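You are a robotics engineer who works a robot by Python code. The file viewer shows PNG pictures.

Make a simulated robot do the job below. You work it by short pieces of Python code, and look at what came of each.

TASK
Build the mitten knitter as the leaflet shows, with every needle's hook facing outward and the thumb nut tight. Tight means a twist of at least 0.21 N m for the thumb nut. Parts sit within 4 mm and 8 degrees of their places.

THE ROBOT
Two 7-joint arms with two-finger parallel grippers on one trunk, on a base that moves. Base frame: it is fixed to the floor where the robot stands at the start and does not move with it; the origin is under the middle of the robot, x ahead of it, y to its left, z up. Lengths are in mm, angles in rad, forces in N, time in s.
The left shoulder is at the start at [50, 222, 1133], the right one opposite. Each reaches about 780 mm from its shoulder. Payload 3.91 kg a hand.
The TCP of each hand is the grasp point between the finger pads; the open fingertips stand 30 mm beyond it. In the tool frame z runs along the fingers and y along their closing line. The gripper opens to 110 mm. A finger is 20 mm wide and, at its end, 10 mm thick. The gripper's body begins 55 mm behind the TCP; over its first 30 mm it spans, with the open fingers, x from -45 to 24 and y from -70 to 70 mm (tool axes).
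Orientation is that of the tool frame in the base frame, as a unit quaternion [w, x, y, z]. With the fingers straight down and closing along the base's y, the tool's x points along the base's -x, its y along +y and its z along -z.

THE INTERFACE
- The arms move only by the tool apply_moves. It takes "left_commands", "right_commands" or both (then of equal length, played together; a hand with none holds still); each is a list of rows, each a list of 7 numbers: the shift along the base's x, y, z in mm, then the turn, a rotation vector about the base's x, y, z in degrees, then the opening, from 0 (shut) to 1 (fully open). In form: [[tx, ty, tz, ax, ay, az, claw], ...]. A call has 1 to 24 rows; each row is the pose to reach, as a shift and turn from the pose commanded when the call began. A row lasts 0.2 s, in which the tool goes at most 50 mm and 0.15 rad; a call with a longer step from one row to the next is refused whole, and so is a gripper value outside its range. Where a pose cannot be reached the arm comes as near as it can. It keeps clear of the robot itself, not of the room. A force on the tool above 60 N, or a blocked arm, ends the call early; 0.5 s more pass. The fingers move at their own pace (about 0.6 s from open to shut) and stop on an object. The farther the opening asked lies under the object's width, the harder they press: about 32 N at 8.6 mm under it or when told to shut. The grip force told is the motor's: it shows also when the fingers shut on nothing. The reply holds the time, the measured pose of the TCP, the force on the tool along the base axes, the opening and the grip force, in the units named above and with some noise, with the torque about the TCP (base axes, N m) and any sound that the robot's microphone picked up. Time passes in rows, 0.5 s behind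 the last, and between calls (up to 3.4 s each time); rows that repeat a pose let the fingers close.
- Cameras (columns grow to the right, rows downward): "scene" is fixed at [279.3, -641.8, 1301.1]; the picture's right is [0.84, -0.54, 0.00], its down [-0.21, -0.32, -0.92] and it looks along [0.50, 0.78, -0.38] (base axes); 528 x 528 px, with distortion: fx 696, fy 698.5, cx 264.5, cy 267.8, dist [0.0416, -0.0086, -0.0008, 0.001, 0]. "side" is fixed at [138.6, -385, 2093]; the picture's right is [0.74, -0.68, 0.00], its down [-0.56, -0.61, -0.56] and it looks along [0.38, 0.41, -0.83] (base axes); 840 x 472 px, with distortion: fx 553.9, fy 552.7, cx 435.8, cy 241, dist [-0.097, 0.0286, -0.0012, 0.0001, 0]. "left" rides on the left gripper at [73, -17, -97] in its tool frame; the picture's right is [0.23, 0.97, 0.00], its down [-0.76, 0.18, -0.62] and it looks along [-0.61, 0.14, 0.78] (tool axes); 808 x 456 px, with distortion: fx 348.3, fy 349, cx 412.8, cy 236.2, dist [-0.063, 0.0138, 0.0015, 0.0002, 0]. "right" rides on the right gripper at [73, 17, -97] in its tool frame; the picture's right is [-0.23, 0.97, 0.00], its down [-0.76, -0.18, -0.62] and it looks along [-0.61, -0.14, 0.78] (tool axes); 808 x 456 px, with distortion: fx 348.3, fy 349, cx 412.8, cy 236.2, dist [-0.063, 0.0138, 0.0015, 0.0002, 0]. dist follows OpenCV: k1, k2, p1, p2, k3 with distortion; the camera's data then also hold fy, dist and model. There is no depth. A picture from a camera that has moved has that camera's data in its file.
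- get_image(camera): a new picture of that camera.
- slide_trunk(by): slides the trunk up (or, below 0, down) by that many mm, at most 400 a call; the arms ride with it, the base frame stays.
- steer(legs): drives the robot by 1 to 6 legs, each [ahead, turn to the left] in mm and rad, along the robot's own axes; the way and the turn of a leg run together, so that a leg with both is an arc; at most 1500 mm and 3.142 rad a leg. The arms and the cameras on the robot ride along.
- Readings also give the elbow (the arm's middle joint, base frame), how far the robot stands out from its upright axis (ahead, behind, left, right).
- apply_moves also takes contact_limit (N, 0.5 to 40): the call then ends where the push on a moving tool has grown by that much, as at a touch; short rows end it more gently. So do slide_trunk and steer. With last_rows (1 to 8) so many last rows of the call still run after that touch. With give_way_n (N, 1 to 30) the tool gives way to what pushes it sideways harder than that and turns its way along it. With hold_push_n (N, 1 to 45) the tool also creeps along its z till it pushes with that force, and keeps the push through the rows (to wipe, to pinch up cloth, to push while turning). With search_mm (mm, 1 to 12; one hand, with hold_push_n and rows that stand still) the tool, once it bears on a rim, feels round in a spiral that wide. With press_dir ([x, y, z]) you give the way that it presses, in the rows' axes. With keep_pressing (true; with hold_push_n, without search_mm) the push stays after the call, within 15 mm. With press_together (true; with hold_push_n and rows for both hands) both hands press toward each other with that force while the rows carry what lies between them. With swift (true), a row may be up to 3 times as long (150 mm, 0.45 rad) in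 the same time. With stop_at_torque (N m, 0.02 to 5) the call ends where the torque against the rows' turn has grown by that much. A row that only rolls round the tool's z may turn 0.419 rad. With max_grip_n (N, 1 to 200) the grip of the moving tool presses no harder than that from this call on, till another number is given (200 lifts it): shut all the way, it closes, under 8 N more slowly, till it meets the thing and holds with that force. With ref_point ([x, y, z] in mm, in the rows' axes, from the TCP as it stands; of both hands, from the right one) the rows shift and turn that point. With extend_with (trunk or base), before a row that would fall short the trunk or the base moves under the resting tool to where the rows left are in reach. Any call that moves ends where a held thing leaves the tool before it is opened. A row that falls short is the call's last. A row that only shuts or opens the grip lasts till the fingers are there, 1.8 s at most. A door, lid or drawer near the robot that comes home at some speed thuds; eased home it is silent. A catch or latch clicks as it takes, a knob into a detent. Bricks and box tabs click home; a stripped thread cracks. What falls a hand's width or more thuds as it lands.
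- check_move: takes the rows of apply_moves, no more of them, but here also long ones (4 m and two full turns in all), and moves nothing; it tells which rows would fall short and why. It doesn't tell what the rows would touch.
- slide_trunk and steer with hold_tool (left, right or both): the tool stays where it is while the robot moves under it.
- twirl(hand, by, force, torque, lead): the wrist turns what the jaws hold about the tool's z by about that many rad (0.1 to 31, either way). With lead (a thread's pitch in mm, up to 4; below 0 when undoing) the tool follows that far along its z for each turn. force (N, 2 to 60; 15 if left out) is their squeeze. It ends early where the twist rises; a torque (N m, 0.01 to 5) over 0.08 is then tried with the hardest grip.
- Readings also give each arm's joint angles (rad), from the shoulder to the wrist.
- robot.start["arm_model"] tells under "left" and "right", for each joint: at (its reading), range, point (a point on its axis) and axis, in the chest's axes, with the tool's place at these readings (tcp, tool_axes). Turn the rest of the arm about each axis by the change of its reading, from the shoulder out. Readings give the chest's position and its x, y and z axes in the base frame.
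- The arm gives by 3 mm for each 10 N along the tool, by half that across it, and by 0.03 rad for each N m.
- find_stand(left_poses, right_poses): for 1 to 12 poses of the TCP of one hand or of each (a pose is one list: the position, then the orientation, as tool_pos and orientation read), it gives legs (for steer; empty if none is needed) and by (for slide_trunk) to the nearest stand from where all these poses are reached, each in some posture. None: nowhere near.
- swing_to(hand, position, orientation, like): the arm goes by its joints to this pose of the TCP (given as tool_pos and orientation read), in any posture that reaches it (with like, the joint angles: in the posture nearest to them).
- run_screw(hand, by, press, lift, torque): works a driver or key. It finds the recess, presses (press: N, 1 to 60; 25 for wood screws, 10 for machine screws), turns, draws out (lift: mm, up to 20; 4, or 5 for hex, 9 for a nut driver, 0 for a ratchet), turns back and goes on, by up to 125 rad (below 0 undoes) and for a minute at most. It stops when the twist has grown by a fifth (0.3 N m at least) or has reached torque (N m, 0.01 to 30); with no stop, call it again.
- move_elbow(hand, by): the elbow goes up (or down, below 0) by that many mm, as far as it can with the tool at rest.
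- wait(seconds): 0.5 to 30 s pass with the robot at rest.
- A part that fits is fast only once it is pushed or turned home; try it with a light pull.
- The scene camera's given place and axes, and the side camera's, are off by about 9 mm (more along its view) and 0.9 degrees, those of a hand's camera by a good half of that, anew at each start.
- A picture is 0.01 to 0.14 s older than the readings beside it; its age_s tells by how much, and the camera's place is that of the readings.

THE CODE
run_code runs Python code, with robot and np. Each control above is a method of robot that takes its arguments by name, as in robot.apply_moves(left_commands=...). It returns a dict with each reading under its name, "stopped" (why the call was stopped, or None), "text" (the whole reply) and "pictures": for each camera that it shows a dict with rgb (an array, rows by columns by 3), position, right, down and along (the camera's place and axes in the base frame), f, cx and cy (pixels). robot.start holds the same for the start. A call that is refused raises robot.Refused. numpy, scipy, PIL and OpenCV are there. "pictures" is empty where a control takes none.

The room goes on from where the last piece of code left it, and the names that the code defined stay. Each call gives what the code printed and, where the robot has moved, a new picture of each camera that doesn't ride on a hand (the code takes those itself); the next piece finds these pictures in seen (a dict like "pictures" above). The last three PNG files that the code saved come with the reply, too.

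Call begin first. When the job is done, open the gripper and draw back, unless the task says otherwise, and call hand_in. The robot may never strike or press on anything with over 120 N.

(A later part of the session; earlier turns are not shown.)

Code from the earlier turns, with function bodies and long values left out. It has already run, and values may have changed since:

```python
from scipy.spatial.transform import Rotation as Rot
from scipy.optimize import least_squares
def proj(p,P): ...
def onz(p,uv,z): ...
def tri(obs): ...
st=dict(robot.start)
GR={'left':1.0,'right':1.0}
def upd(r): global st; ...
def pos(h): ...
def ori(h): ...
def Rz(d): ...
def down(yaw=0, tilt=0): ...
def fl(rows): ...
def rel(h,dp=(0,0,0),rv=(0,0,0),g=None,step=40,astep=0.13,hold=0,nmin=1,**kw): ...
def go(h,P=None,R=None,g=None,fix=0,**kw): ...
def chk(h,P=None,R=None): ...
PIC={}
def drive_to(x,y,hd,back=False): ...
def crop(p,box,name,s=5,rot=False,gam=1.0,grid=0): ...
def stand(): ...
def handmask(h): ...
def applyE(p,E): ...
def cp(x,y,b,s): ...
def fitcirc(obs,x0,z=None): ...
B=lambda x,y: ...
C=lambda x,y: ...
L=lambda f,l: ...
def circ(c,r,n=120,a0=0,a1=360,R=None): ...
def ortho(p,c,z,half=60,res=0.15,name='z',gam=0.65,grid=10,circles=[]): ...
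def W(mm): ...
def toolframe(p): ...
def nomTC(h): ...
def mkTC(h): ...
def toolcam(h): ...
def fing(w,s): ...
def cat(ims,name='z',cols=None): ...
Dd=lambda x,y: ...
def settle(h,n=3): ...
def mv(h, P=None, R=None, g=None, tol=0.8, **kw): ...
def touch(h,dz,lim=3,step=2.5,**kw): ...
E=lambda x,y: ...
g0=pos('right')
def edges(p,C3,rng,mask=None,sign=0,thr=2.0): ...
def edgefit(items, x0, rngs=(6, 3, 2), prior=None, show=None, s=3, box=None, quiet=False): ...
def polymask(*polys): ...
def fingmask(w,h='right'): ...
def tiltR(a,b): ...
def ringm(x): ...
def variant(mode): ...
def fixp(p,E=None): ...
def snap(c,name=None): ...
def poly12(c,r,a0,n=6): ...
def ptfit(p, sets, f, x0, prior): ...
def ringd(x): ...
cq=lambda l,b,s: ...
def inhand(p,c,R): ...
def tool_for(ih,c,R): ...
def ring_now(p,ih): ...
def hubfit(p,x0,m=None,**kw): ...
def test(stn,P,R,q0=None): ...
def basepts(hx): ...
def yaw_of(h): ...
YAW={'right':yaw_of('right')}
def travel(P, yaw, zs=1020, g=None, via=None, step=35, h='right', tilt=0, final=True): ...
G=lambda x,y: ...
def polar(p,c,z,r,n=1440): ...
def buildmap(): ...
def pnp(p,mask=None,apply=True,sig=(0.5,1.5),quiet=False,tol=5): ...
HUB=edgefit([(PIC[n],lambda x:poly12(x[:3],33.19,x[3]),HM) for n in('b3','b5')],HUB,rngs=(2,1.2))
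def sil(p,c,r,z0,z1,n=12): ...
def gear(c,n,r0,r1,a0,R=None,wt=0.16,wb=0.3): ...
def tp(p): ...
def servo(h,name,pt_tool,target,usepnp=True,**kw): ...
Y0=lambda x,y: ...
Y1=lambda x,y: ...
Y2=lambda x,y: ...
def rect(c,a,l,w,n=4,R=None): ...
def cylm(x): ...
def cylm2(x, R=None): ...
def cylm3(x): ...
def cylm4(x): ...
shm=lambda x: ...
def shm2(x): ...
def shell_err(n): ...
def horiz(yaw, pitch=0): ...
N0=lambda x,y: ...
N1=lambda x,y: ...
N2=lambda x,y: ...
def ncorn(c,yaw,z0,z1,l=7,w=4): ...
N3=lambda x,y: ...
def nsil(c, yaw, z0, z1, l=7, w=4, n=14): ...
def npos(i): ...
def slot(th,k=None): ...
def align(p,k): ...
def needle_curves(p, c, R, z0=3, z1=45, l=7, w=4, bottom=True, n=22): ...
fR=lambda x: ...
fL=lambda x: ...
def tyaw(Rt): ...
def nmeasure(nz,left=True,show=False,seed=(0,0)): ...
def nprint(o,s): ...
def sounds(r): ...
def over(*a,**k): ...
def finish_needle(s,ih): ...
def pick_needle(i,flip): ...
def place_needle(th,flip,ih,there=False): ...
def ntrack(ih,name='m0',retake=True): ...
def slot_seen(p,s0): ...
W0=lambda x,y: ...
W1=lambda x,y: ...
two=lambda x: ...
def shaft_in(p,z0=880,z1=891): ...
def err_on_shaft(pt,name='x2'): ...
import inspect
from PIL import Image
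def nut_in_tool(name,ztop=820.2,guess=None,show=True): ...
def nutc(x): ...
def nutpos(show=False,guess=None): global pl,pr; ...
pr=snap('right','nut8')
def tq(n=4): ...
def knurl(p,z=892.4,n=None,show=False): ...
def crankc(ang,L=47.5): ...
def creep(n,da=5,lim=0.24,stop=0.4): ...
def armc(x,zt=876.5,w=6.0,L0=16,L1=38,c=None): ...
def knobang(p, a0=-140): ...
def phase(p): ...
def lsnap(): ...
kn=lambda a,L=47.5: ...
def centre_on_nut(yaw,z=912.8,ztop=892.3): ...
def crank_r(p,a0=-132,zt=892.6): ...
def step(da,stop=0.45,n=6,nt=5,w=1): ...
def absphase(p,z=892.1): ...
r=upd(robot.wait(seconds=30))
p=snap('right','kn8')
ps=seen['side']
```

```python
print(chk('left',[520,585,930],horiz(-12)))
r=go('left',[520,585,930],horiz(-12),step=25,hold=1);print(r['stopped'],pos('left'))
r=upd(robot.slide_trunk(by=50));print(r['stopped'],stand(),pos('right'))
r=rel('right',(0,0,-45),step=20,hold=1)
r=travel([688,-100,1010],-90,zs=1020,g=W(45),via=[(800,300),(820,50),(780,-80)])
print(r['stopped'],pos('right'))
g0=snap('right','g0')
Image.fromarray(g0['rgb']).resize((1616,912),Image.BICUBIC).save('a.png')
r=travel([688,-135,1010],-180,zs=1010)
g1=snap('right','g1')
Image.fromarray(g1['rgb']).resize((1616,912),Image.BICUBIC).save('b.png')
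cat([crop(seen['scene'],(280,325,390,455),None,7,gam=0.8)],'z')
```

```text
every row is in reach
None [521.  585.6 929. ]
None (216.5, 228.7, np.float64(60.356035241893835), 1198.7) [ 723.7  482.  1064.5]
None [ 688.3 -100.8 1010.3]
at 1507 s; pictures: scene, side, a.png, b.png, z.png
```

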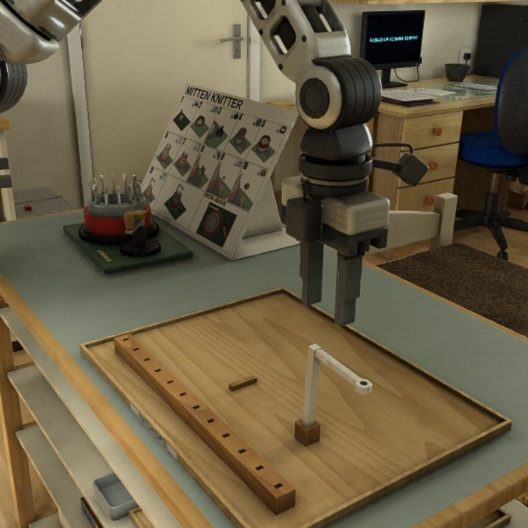

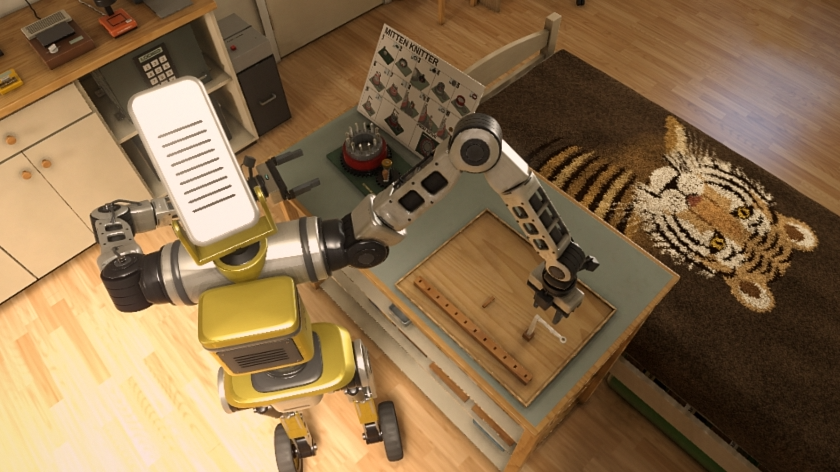

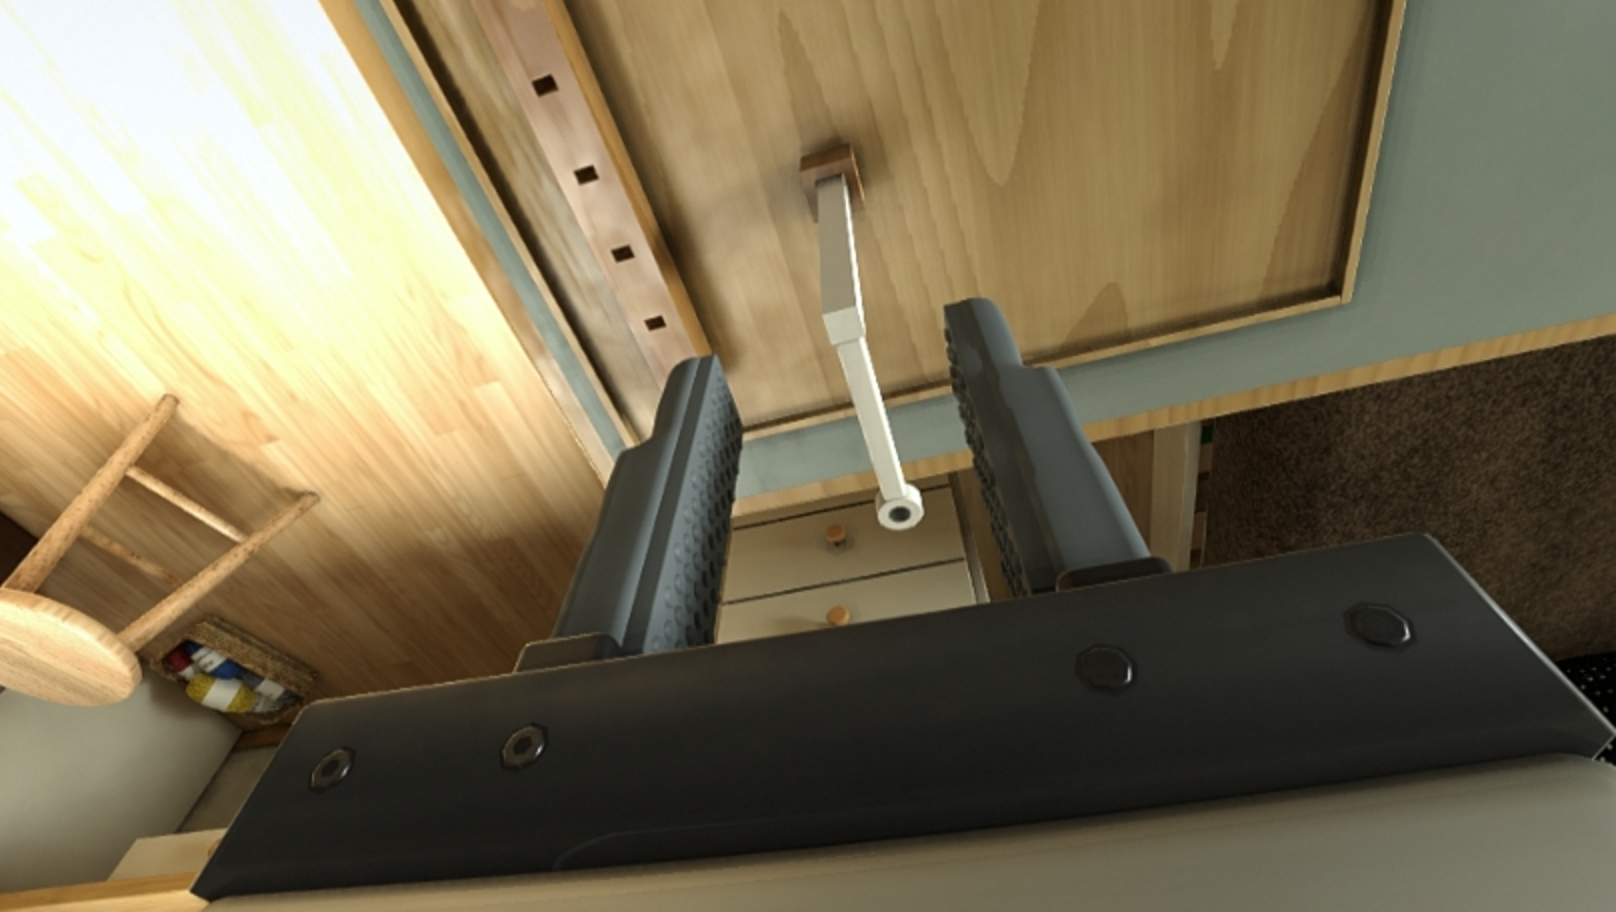

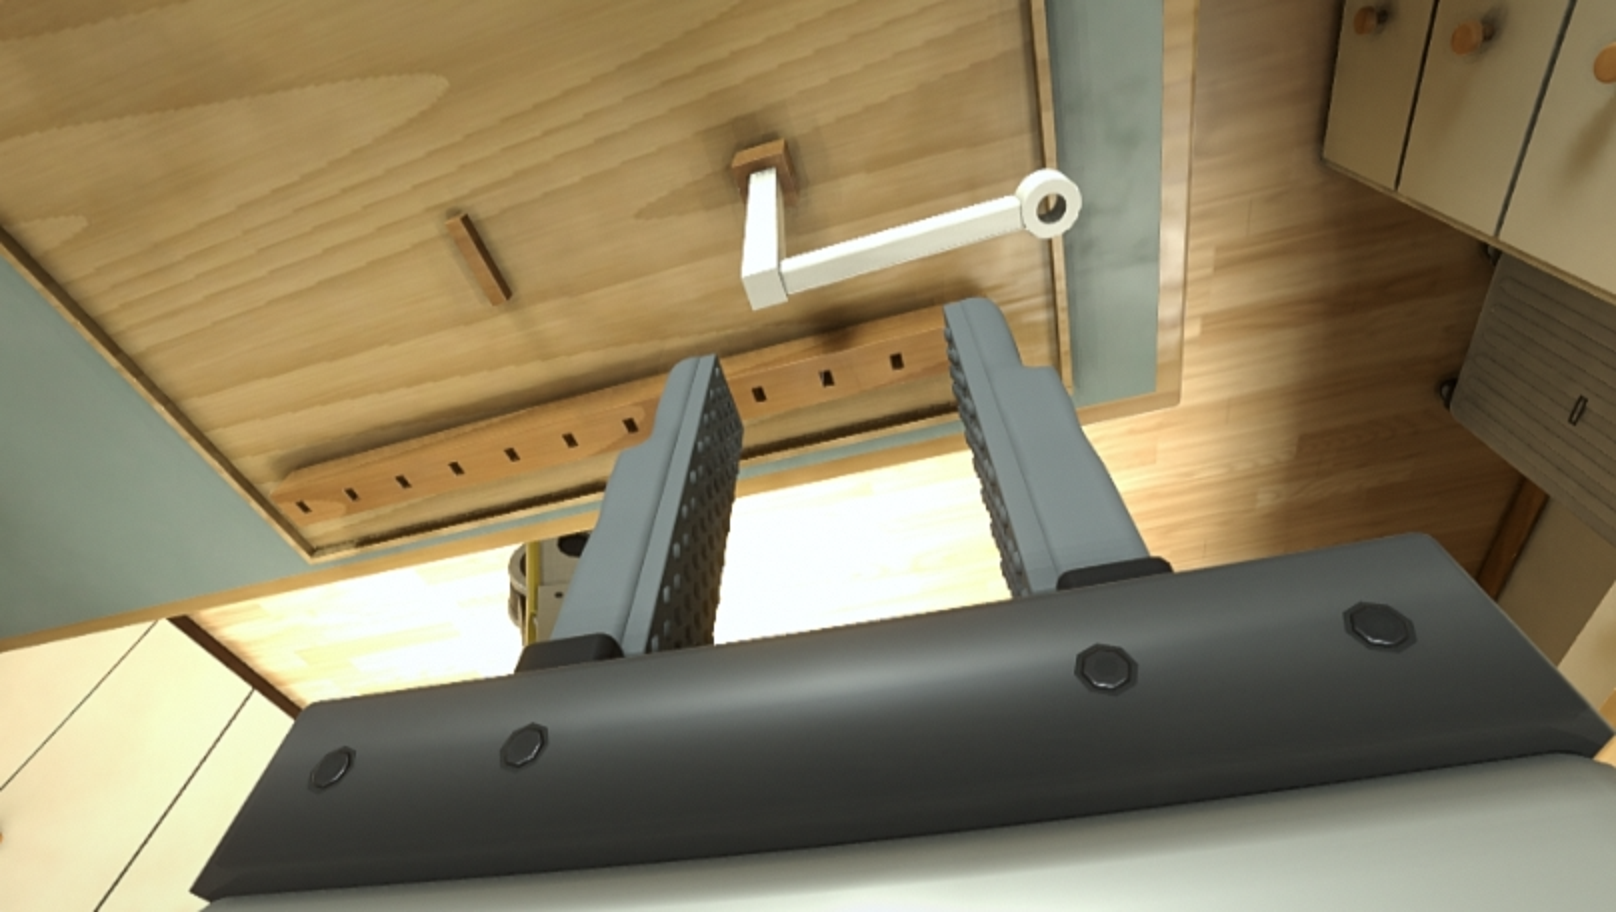

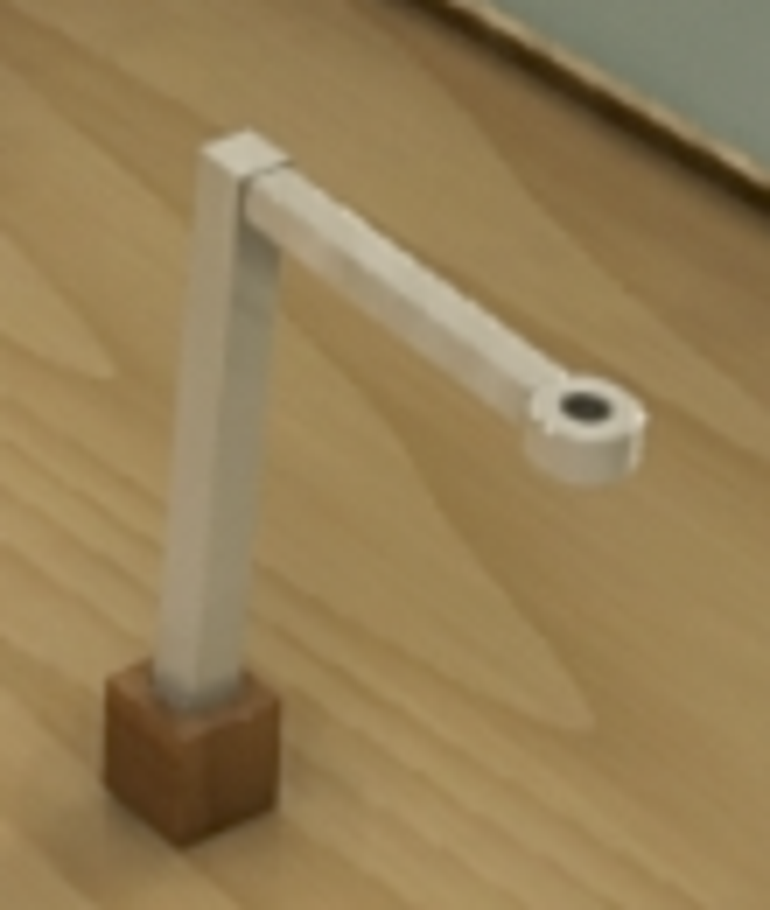

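```python
a1=crop(g0,(380,60,480,280),None,5,grid=10);a2=crop(g1,(350,60,550,170),None,5,grid=10)
cat([a1,a2],'z')
print(st['right_elbow'],st['right_joint angles'])
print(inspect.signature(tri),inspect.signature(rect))
```

```text
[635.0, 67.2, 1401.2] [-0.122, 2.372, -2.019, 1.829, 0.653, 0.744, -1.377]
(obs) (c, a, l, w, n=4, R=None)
at 1507 s; pictures: z.png
```

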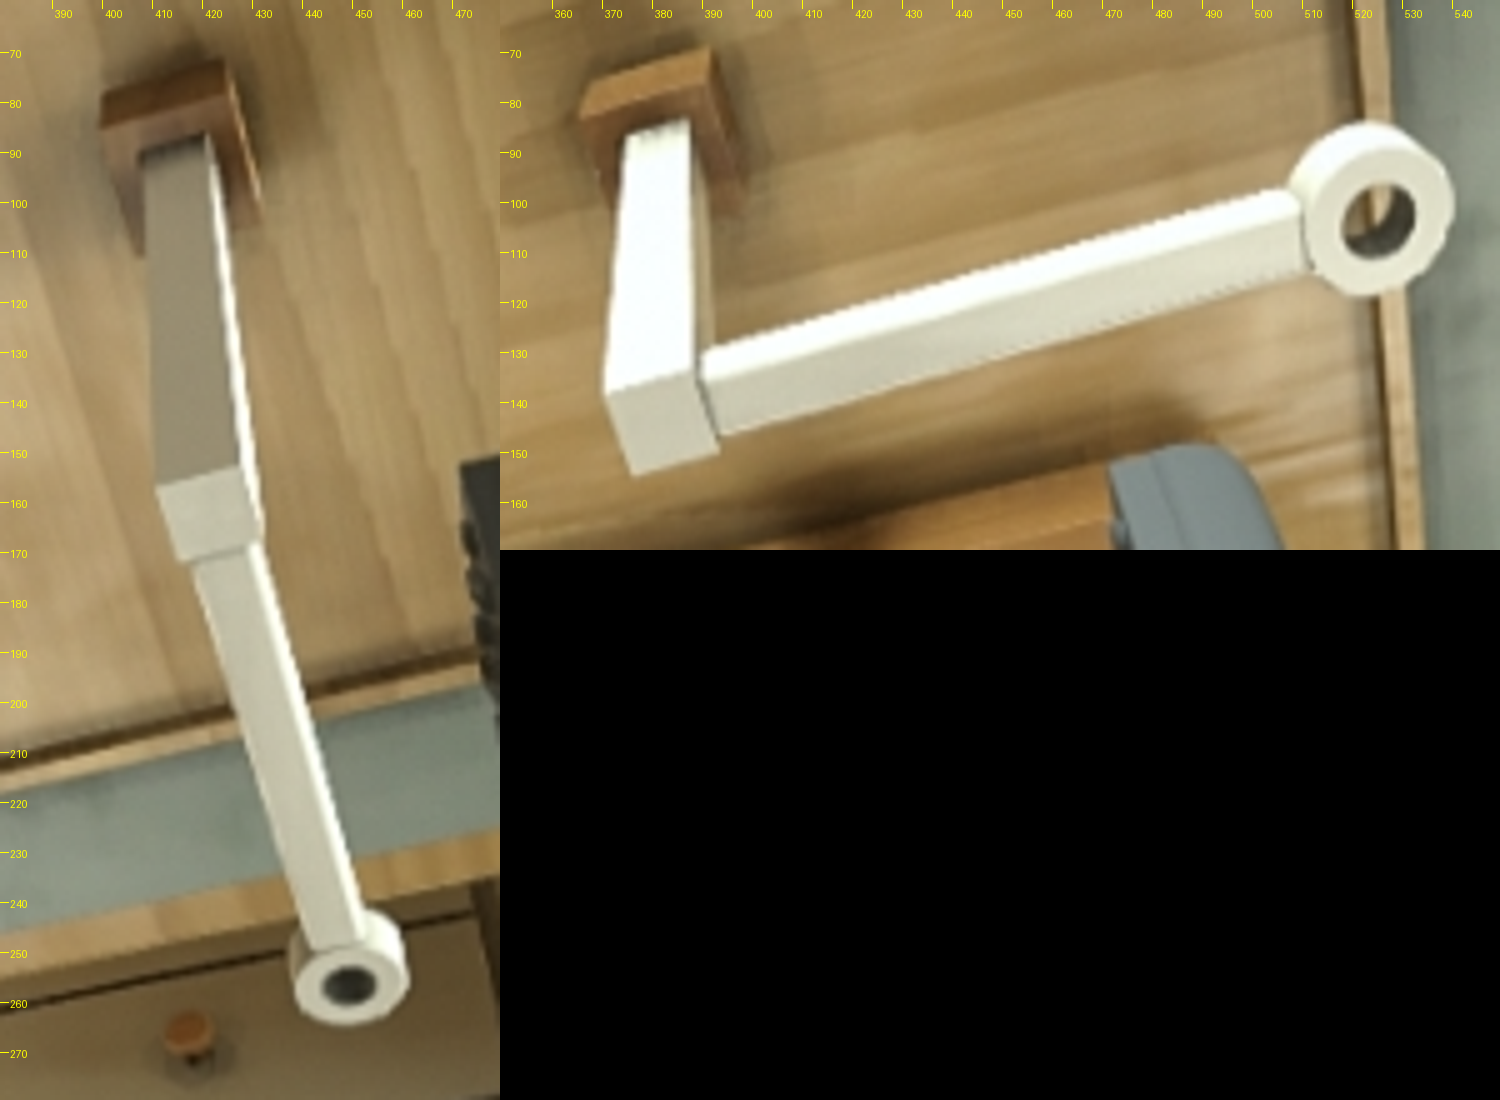

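```python
def GRot(x):return Rot.from_rotvec([x[4],x[5],0])*Rz(x[3])
# guide frame: x along arm, z up, origin top centre of the post
def gp(x,q):return np.array(x[:3])+GRot(x).apply(q)
def res(x):
    a,L,h,ez=x[6:10]
    o0=[([-a,-a,0],(410.7,156.8)),([-a,a,0],(427.7,152.8)),([a,a,0],(432,167.5)),([a,-a,0],(415.3,171.8)),([L,0,ez],(449.3,256.6)),([-a,-a,-h],(408.3,90)),([-a,a,-h],(421,86.7))]
    o1=[([-a,a,0],(370.3,138)),([a,a,0],(388,133.5)),([a,-a,0],(393,149.7)),([-a,-a,0],(376,154.3)),([L,0,ez],(525,103.6)),([-a,a,-h],(374.5,86.5)),([a,a,-h],(387,83))]
    return np.concatenate([(proj(p,gp(x,np.array([q for q,_ in o])))-np.array([u for _,u in o])).ravel() for p,o in((g0,o0),(g1,o1))]+[[(x[9]+0.5)/1.0]])
s=least_squares(res,[688,-116,930,-88,0,0,5,76,100,-1]);G=s.x;print(G.round(3).tolist(),np.abs(s.fun).max(),np.degrees(G[4:6]))
print('at holder',gp(G,[0,0,-G[8]]),'eye',gp(G,[G[7],0,0]))
def gcur(x,h=100,a=5.0,L=76):
    ln=lambda A,B,n=14:gp(x,np.linspace(A,B,n))
    c=[ln([sx*a,sy*a,-3],[sx*a,sy*a,-h]) for sx in(1,-1) for sy in(1,-1)]
    c+=[ln([-a,-a,0],[-a,a,0],5),ln([-a,a,0],[a,a,0],5),ln([-a,-a,0],[a,-a,0],5)]
    c+=[circ(gp(x,[L,0,-0.5]),4,24,R=GRot(x))]
    return c
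cat([over(g0,gcur(G,G[8],G[6],G[7]),(380,60,480,280),4,None),over(g1,gcur(G,G[8],G[6],G[7]),(350,60,550,170),5,None)],'z')
```

```text
[687.402, -115.595, 931.621, -88.019, 0.059, 0.0, 4.877, 77.7, 105.649, -0.453] 0.7528509872230416 [3.36 0.02]
at holder [ 687.37 -109.4   826.15] eye [ 690.09 -193.12  927.07]
at 1507 s; pictures: z.png
```

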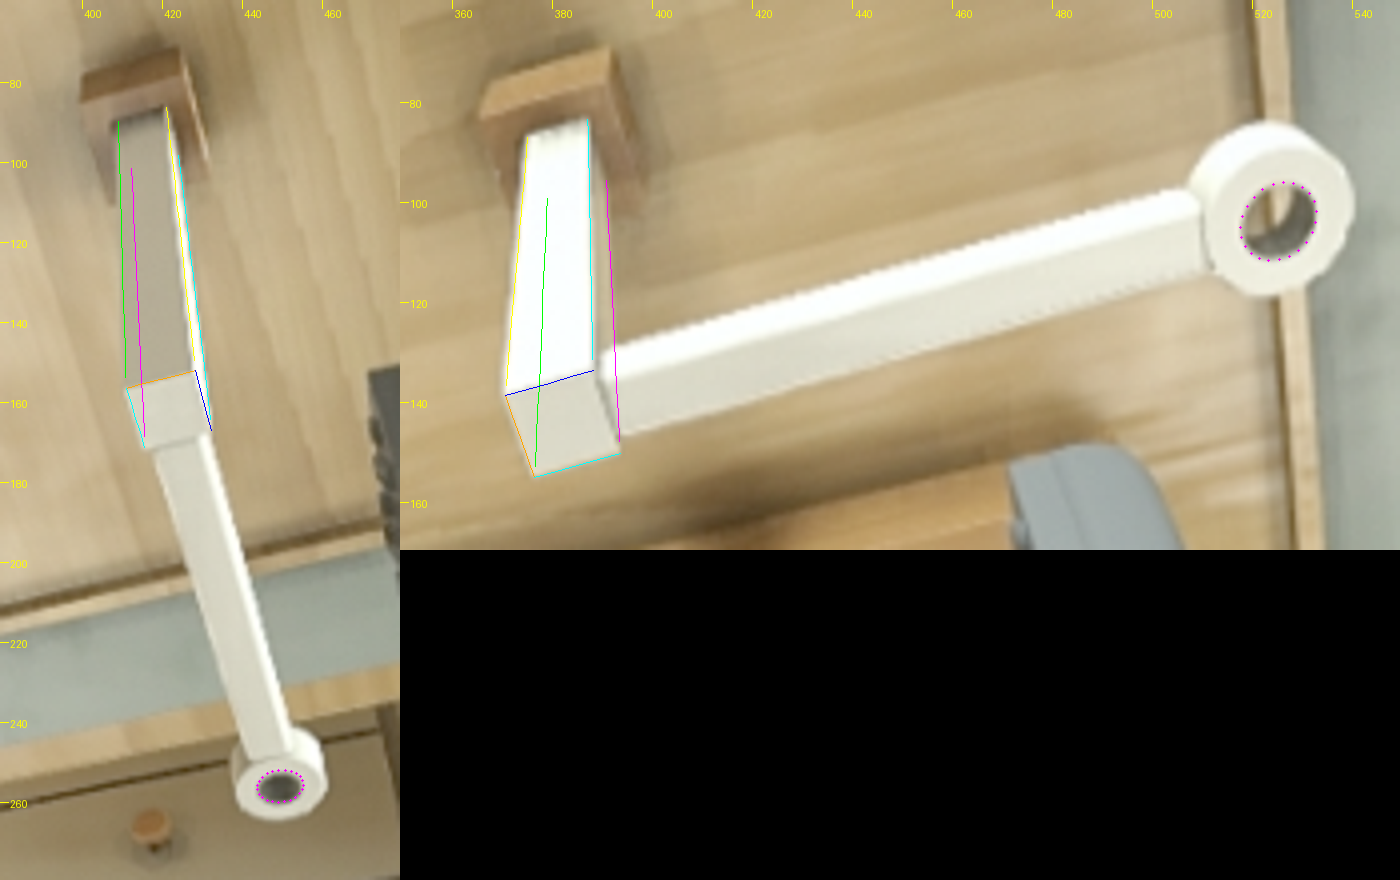

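```python
Rg=down(G[3],-3.36);print(Rg.apply([0,0,1]),GRot(G).apply([0,0,-1]))
P1=gp(G,[0,0,45])
r=travel(P1,G[3],zs=1005,g=W(30),tilt=-3.36);print(r['stopped'],pos('right'))
def gfit(p,x0,h=100,free=(0,1),rngs=(4,2.5,1.5),mask=None,prior=None):
    def full(y):
        x=np.array(x0,float);x[list(free)]=y;return x
    def f(y):
        c=gcur(full(y),h,4.95,77.7);return [c[2],c[3],c[4],c[5],c[6],c[7]]
    y=edgefit([(p,f,mask)],np.array(x0)[list(free)],rngs=rngs,prior=prior);return full(y),f(y)
p=snap('right','g2');t,Rt=toolframe(p)
G2,cv=gfit(p,G,mask=fingmask(30))
print('top in tool',Rt.inv().apply(G2[:3]-t))
over(p,cv,(340,60,520,330),4,'z')
```

```text
[-0.    0.06 -1.  ] [-0.    0.06 -1.  ]
None [ 686.3 -117.6  976. ]
fit [ 687.59 -115.37] n 57 med px 0.29
top in tool [-0.1   1.25 43.93]
box (340, 60, 520, 330) s 4
at 1511 s; pictures: scene, side, z.png
```

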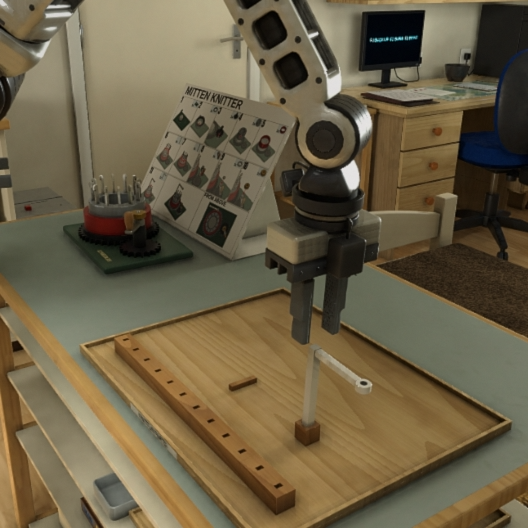

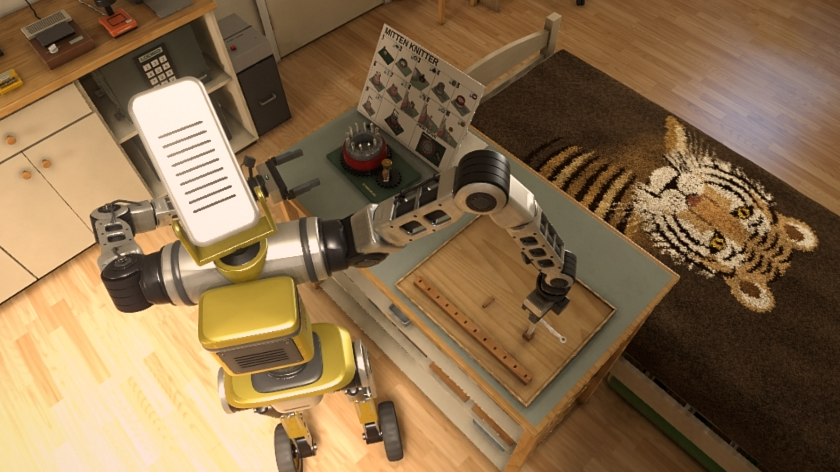

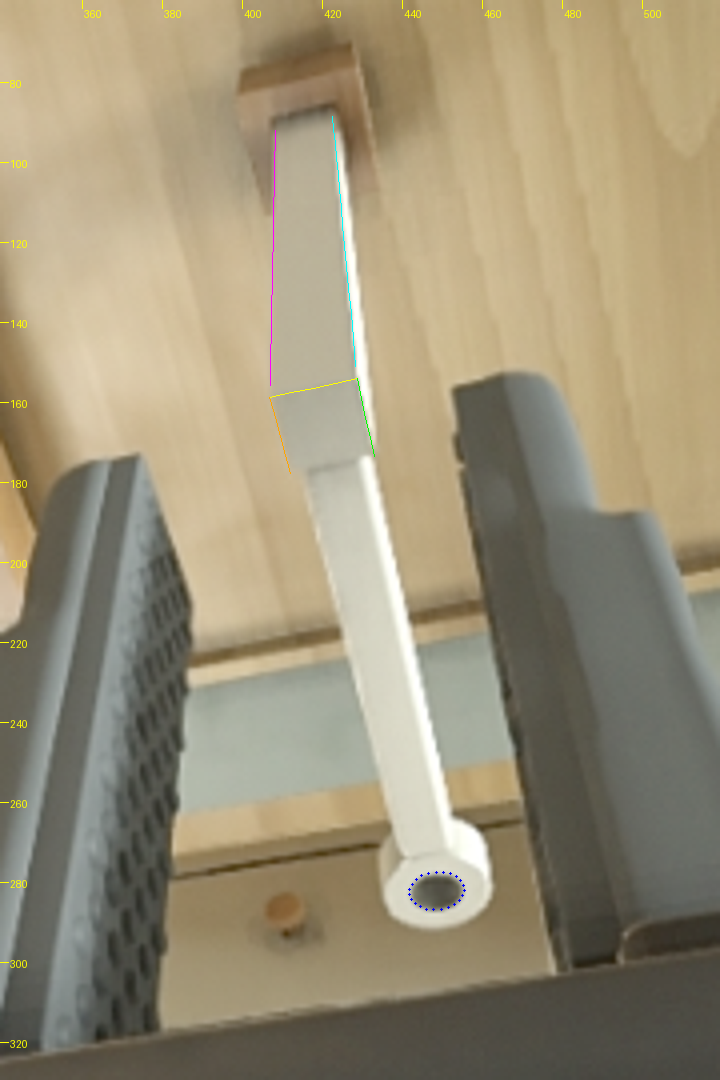

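```python
d=gp(G2,[0,0,-3])-t
r=rel('right',d,(Rg*Rt.inv()).as_rotvec(),step=5,hold=3,contact_limit=3);print(r['stopped'])
p=snap('right','g3');t,Rt=toolframe(p)
G3,cv=gfit(p,G2,mask=fingmask(30));e=Rt.inv().apply(G3[:3]-t);print('top in tool',e)
assert np.abs(e[:2]).max()<3 and not r['stopped']
if abs(e[1])>0.6: r=rel('right',Rt.apply([e[0],e[1],0]),hold=3)
r=rel('right',g=0,hold=6,max_grip_n=40);print(st['right_gripper_width'],st['right_mean force'],st['right_torque'])
up=-ori('right').apply([0,0,1])
r=rel('right',up*32,step=3,hold=3,contact_limit=8);print(r['stopped'],st['right_mean force'],st['right_gripper_width'])
p=snap('right','g4')
cat([crop(p,(340,40,520,380),None,3,grid=20),crop(robot.get_image(camera='scene')['pictures']['scene'],(270,290,390,455),None,6,gam=0.8)],'z')
```

```text
None
fit [ 688.56 -115.25] n 37 med px 0.16
top in tool [ 0.45 -0.17 -2.96]
8.7 [-0.04, -0.01, 0.09] [0.0, 0.01, 0.01]
None [0.03, 0.09, 0.24] 8.7
at 1519 s; pictures: scene, side, z.png
```

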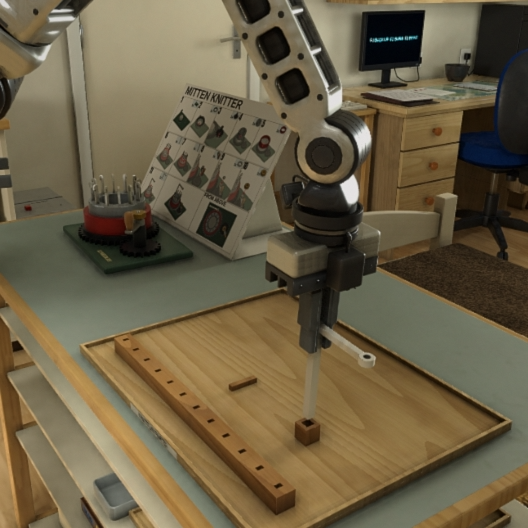

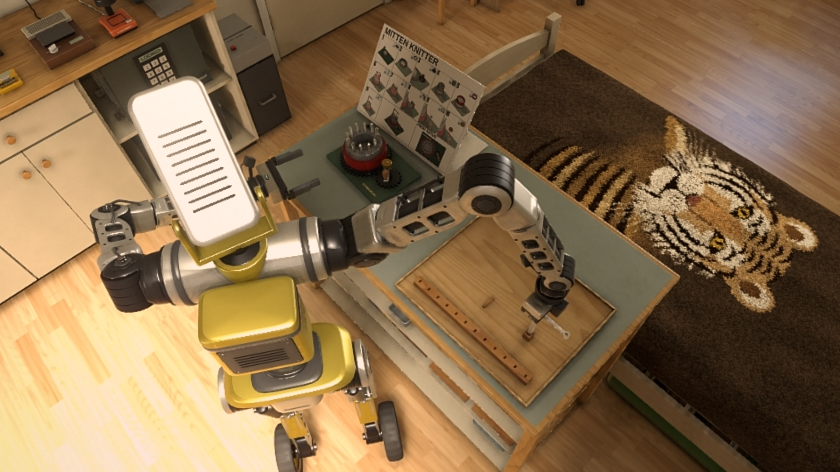

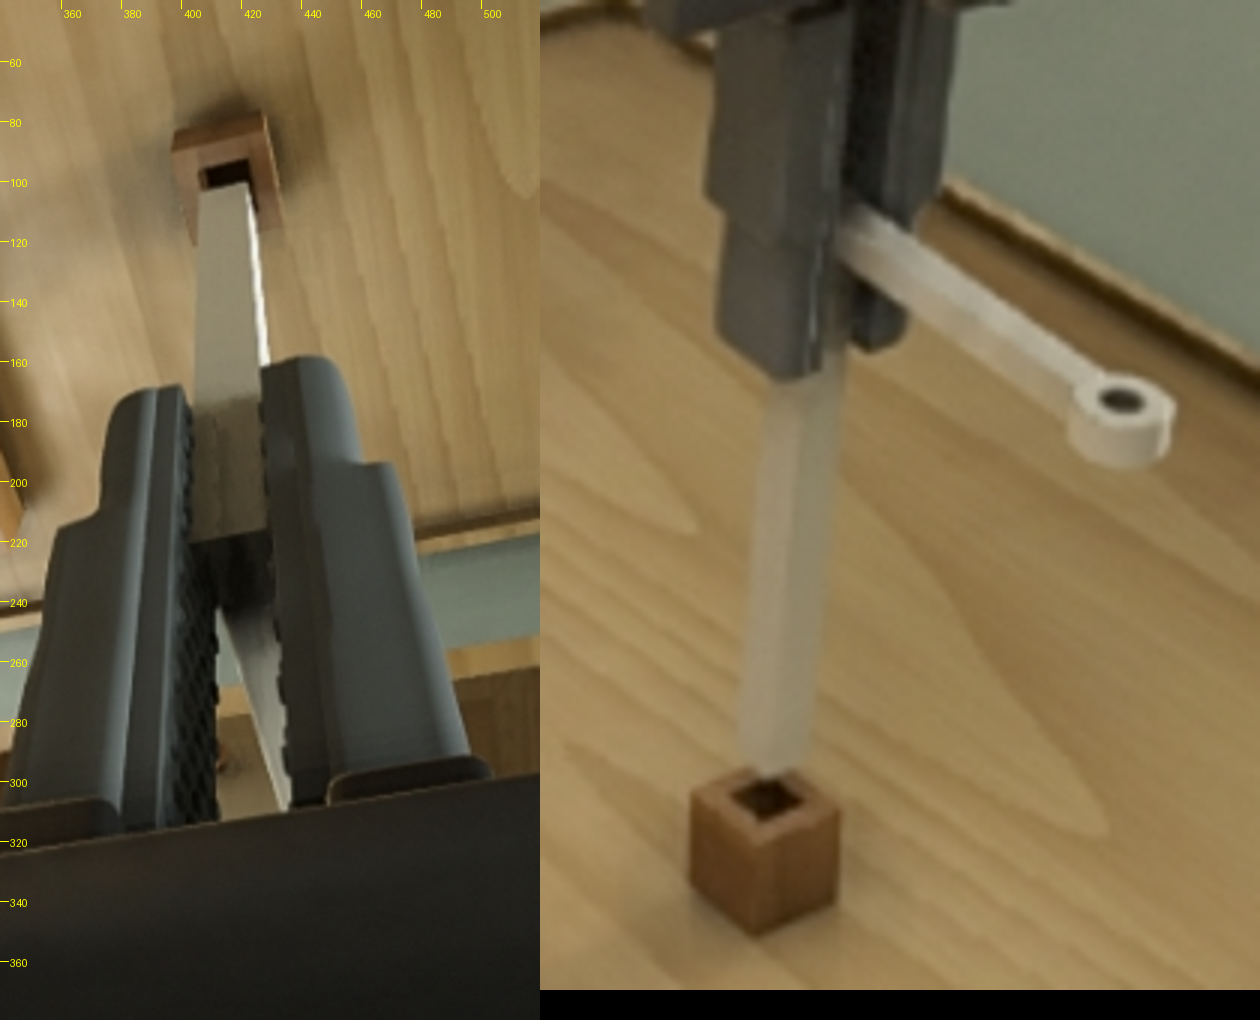

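```python
r=rel('right',(0,0,30),step=15,hold=1)
r=travel([770,-60,1060],-92,zs=1060);print(r['stopped'],pos('right'),st['right_gripper_width'],st['right_joint angles'],st['right_elbow'])
print(st['robot x, y, heading'])
r=drive_to(217,400,60)
print(stand(),pos('right'),pos('left'),st['right_gripper_width'],yaw_of('right'))
```

```text
None [ 769.6  -60.5 1060. ] 8.7 [-0.232, 2.532, -1.696, 1.752, 0.408, 0.848, -2.435] [622.6, 116.0, 1426.8]
[219.6, 228.6, 1.055]
[[0, np.float64(0.5309643583214543)], [np.float64(171.41971881904368), 0], [0, np.float64(-0.5387668071248566)]] [211.0, 395.5, 1.056] None
(212.7, 396.8, np.float64(60.604790896411686), 1198.5) [ 769.6  109.9 1060.1] [514.8 756.4 979.4] 8.7 -92.10681673831746
at 1527 s; pictures: scene, side
```

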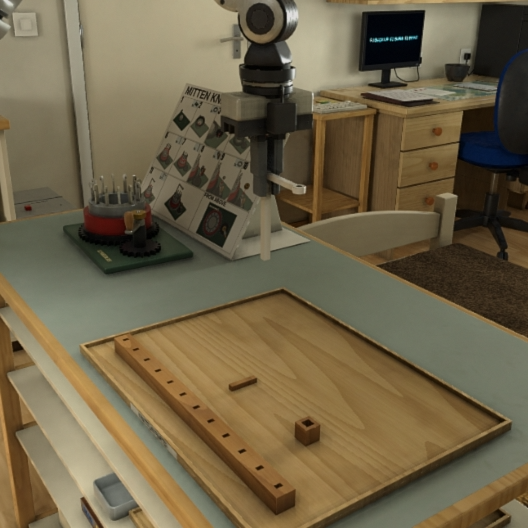

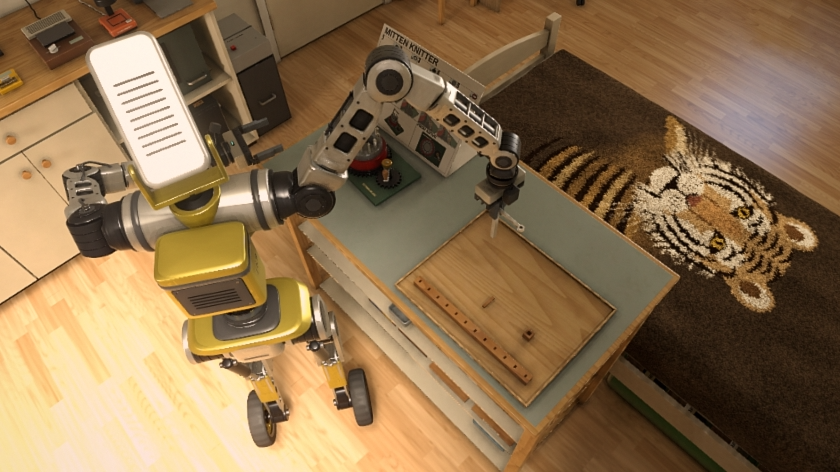

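```python
YAW['right']=yaw_of('right')
PL2=[670,815,915];Rl2=horiz(-28)
print(chk('left',PL2,Rl2))
r=go('left',[670,815,979],Rl2,step=30,hold=1);print(r['stopped'])
r=go('left',PL2,Rl2,step=20,hold=3,contact_limit=5);print(r['stopped'],pos('left'))
pl=snap('left','s0');pnp(pl,handmask('left'),sig=(3,5))
SO=np.array([828.8,705.8])
over(pl,rect([*SO,850],-2,10.5,10.5) if isinstance(rect([*SO,850],-2,10.5,10.5),list) else [rect([*SO,850],-2,10.5,10.5)],(0,0,808,456),2,'z')
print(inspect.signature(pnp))
```

```text
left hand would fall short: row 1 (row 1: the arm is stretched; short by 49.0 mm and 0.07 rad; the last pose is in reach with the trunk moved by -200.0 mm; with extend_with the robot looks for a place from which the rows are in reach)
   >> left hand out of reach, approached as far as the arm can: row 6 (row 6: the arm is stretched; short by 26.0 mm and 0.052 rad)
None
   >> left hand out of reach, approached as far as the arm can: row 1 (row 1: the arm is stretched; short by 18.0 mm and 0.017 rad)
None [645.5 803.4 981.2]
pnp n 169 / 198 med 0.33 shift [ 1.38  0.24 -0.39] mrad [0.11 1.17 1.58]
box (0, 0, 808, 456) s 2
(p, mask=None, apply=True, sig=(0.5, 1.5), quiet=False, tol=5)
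at 1530 s; pictures: scene, side, z.png
```

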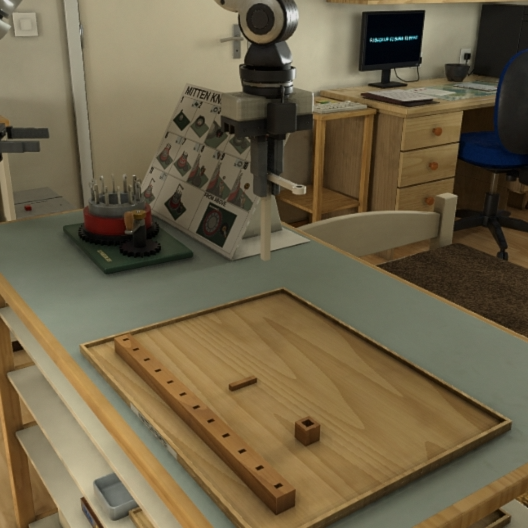

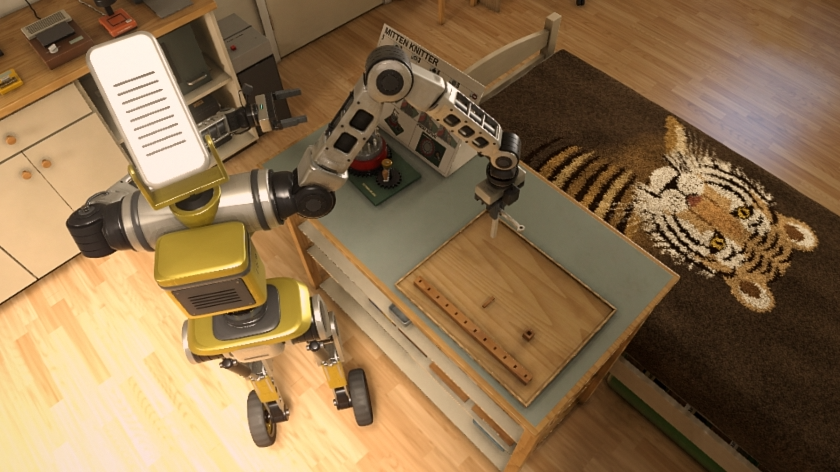

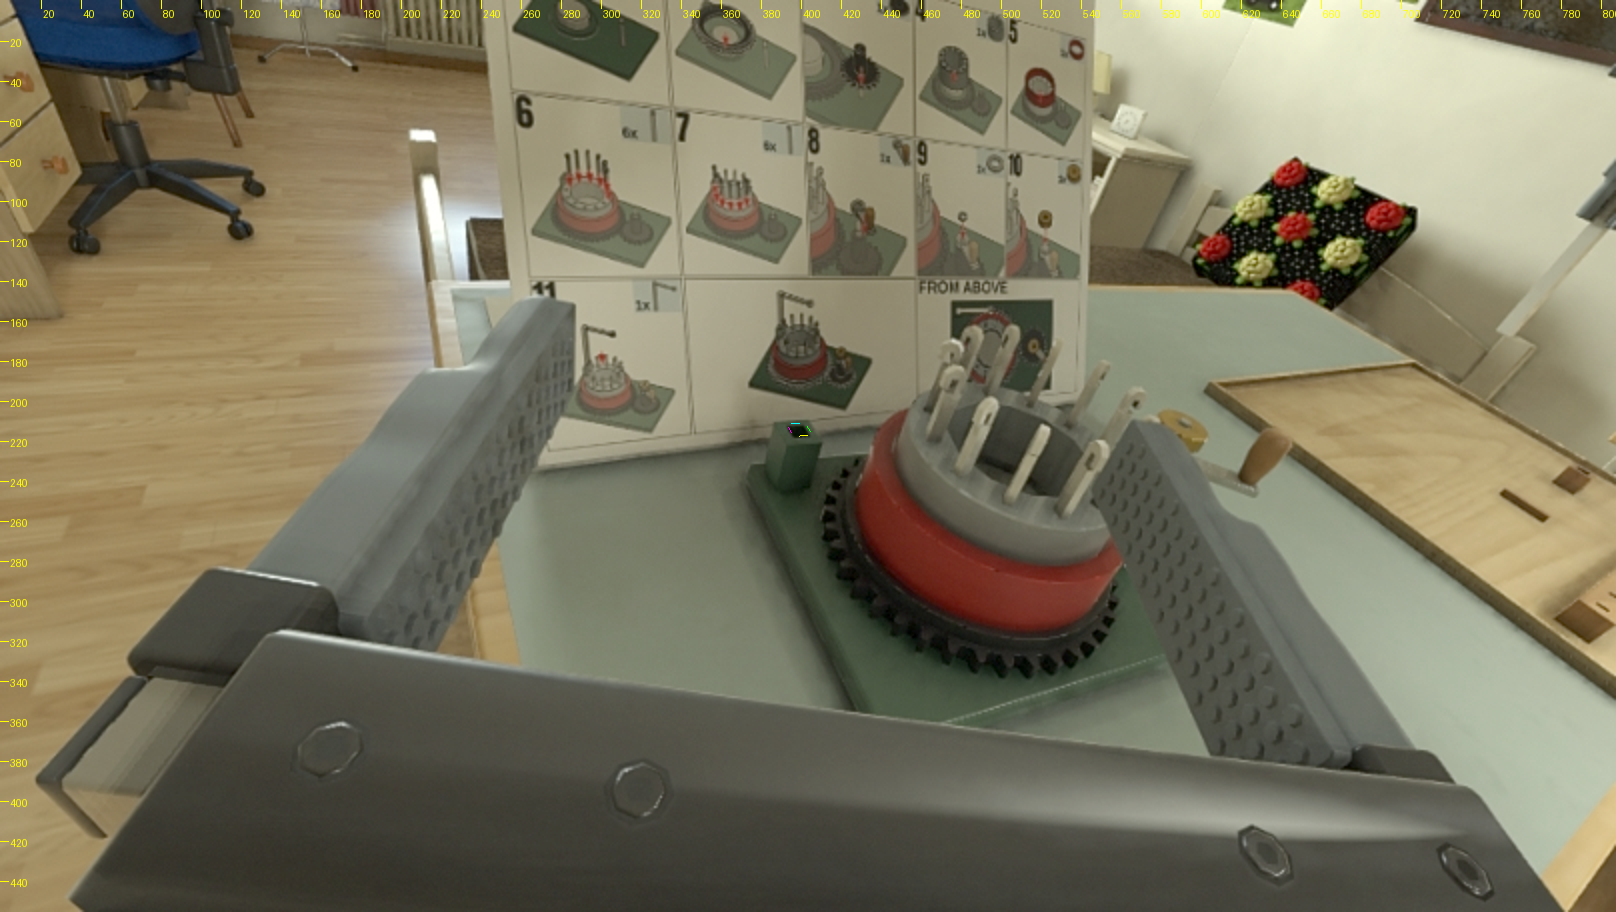

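```python
PL2=[610,790,965];Rl2=horiz(-24)
t_=chk('left',PL2,Rl2);print(t_)
if t_.startswith('every'): r=go('left',PL2,Rl2,step=20,hold=3,contact_limit=5);print(r['stopped'],pos('left'))
r=travel([SO[0],SO[1],1075],-92,zs=1075,via=[(810,300),(828,520)],step=25)
print(r['stopped'],pos('right'),st['right_gripper_width'],st['right_joint angles'],st['right_elbow'],stand())
pr=snap('right','s1');pl=snap('left','s2');pnp(pl,handmask('left'),sig=(3,5))
Image.fromarray(pr['rgb']).resize((1616,912),Image.BICUBIC).save('a.png')
Image.fromarray(pl['rgb']).resize((1616,912),Image.BICUBIC).save('b.png')
```

```text
every row is in reach
None [610.  791.6 964.8]
TRAVEL refused: right hand would fall short: row 3, 4, 5, 6, 7, 8, 9, 10, 11, 12, 13, 14, 15, 16, 17, 18, 19, 20 (row 3: joint 1, 2 at its end (1 is at the shoulder); short by 23.0 mm and 0.0 rad; another posture of the arm reaches the last pose; with extend_with the robot looks for a place from which the rows are in reach)
Traceback (most recent call last):
  File "code152", line 4, in <module>
    r=travel([SO[0],SO[1],1075],-92,zs=1075,via=[(810,300),(828,520)],step=25)
  File "code41", line 22, in travel
    if not t.startswith('every'):print('TRAVEL refused:',t[:400]);raise RuntimeError('reach')
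                                                                  ^^^^^^^^^^^^^^^^^^^^^^^^^^^
RuntimeError: reach
at 1533 s; pictures: scene, side
```

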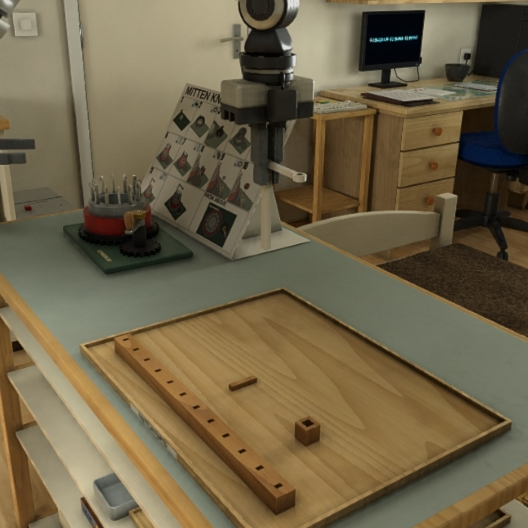

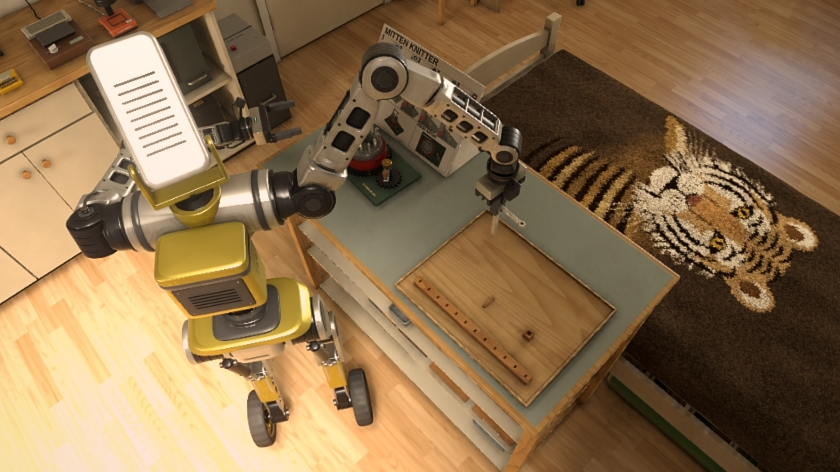

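```python
print(st['right_joint angles'],st['right_elbow'])
r=upd(robot.move_elbow(hand='right',by=-120));sounds(r);print(r['stopped'],st['right_joint angles'],st['right_elbow'],pos('right'),st['right_gripper_width'])
def chkpath(pts,R=None,h='right',step=40):
    p0=pos(h);rows=[];a=p0
    for b in pts:
        b=np.array(b,float);n=int(np.ceil(np.linalg.norm(b-a)/step))
        rows+=[[*(a+(b-a)*k/n-p0),0,0,0,GR[h]] for k in range(1,n+1)];a=b
    return robot.check_move(**{h+'_commands':fl(rows)})['text'][:300]
print(chkpath([[840,200,1075],[850,400,1075],[*SO,1075]]))
print(chkpath([[870,130,1075],[900,330,1075],[*SO,1075]]))
```

```text
[-0.244, 2.562, -1.71, 1.738, 0.412, 0.897, -2.436] [617.8, 287.8, 1427.1]
None [-1.047, 2.431, -1.805, 1.738, 1.204, 1.388, -2.941] [702.9, 383.8, 1309.2] [ 767.5  107.8 1076.2] 8.7
right hand would fall short: row 3, 4, 5, 6, 7, 8, 9, 10, 11, 12, 13, 14, 15, 16, 17 (row 3: joint 1, 2 at its end (1 is at the shoulder); short by 30.0 mm and 0.0 rad; another posture of the arm reaches the last pose; with extend_with the robot looks for a place from which the rows are in reach)
every row is in reach
at 1535 s; pictures: scene, side
```

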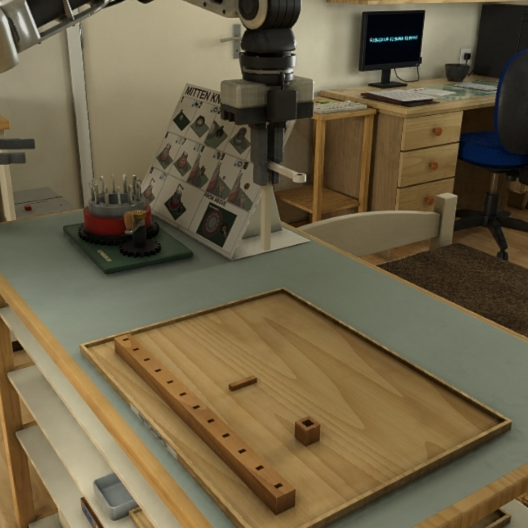

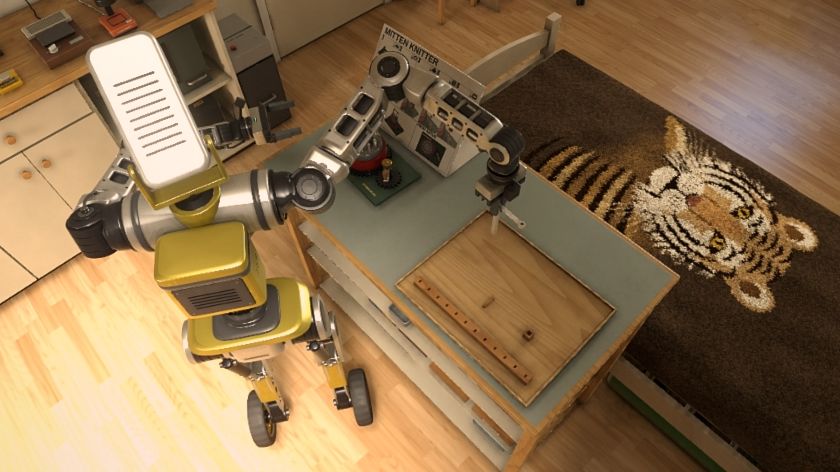

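```python
for P in([870,130,1078],[900,250,1078],[895,360,1078],[865,520,1078]):
    t_=chkpath([P],step=25)
    if not t_.startswith('every'):print(P,t_);break
    r=go('right',P,down(-92),step=25,hold=1);print(r['stopped'],pos('right'),st['right_joint angles'],st['right_elbow'],stand()[3])
    if r['stopped'] or st['right_elbow'][2]<1100:break
```

```text
None [ 870.2  131.1 1077.4] [-0.812, 2.381, -1.641, 1.328, 0.913, 1.272, -2.485] [694.9, 345.0, 1339.8] 1200.0
None [ 900.2  252.3 1075.8] [-0.702, 2.559, -1.3, 1.367, 0.606, 1.115, -2.089] [667.7, 378.3, 1376.6] 1199.6
None [ 896.3  358.  1079.3] [-0.461, 2.566, -0.878, 1.424, 0.037, 0.993, -1.503] [641.8, 349.7, 1411.8] 1199.2
None [ 864.9  519.6 1078.1] [-0.567, 2.564, -0.328, 1.374, -0.311, 1.045, -0.923] [650.7, 378.1, 1397.3] 1199.9
at 1541 s; pictures: scene, side
```

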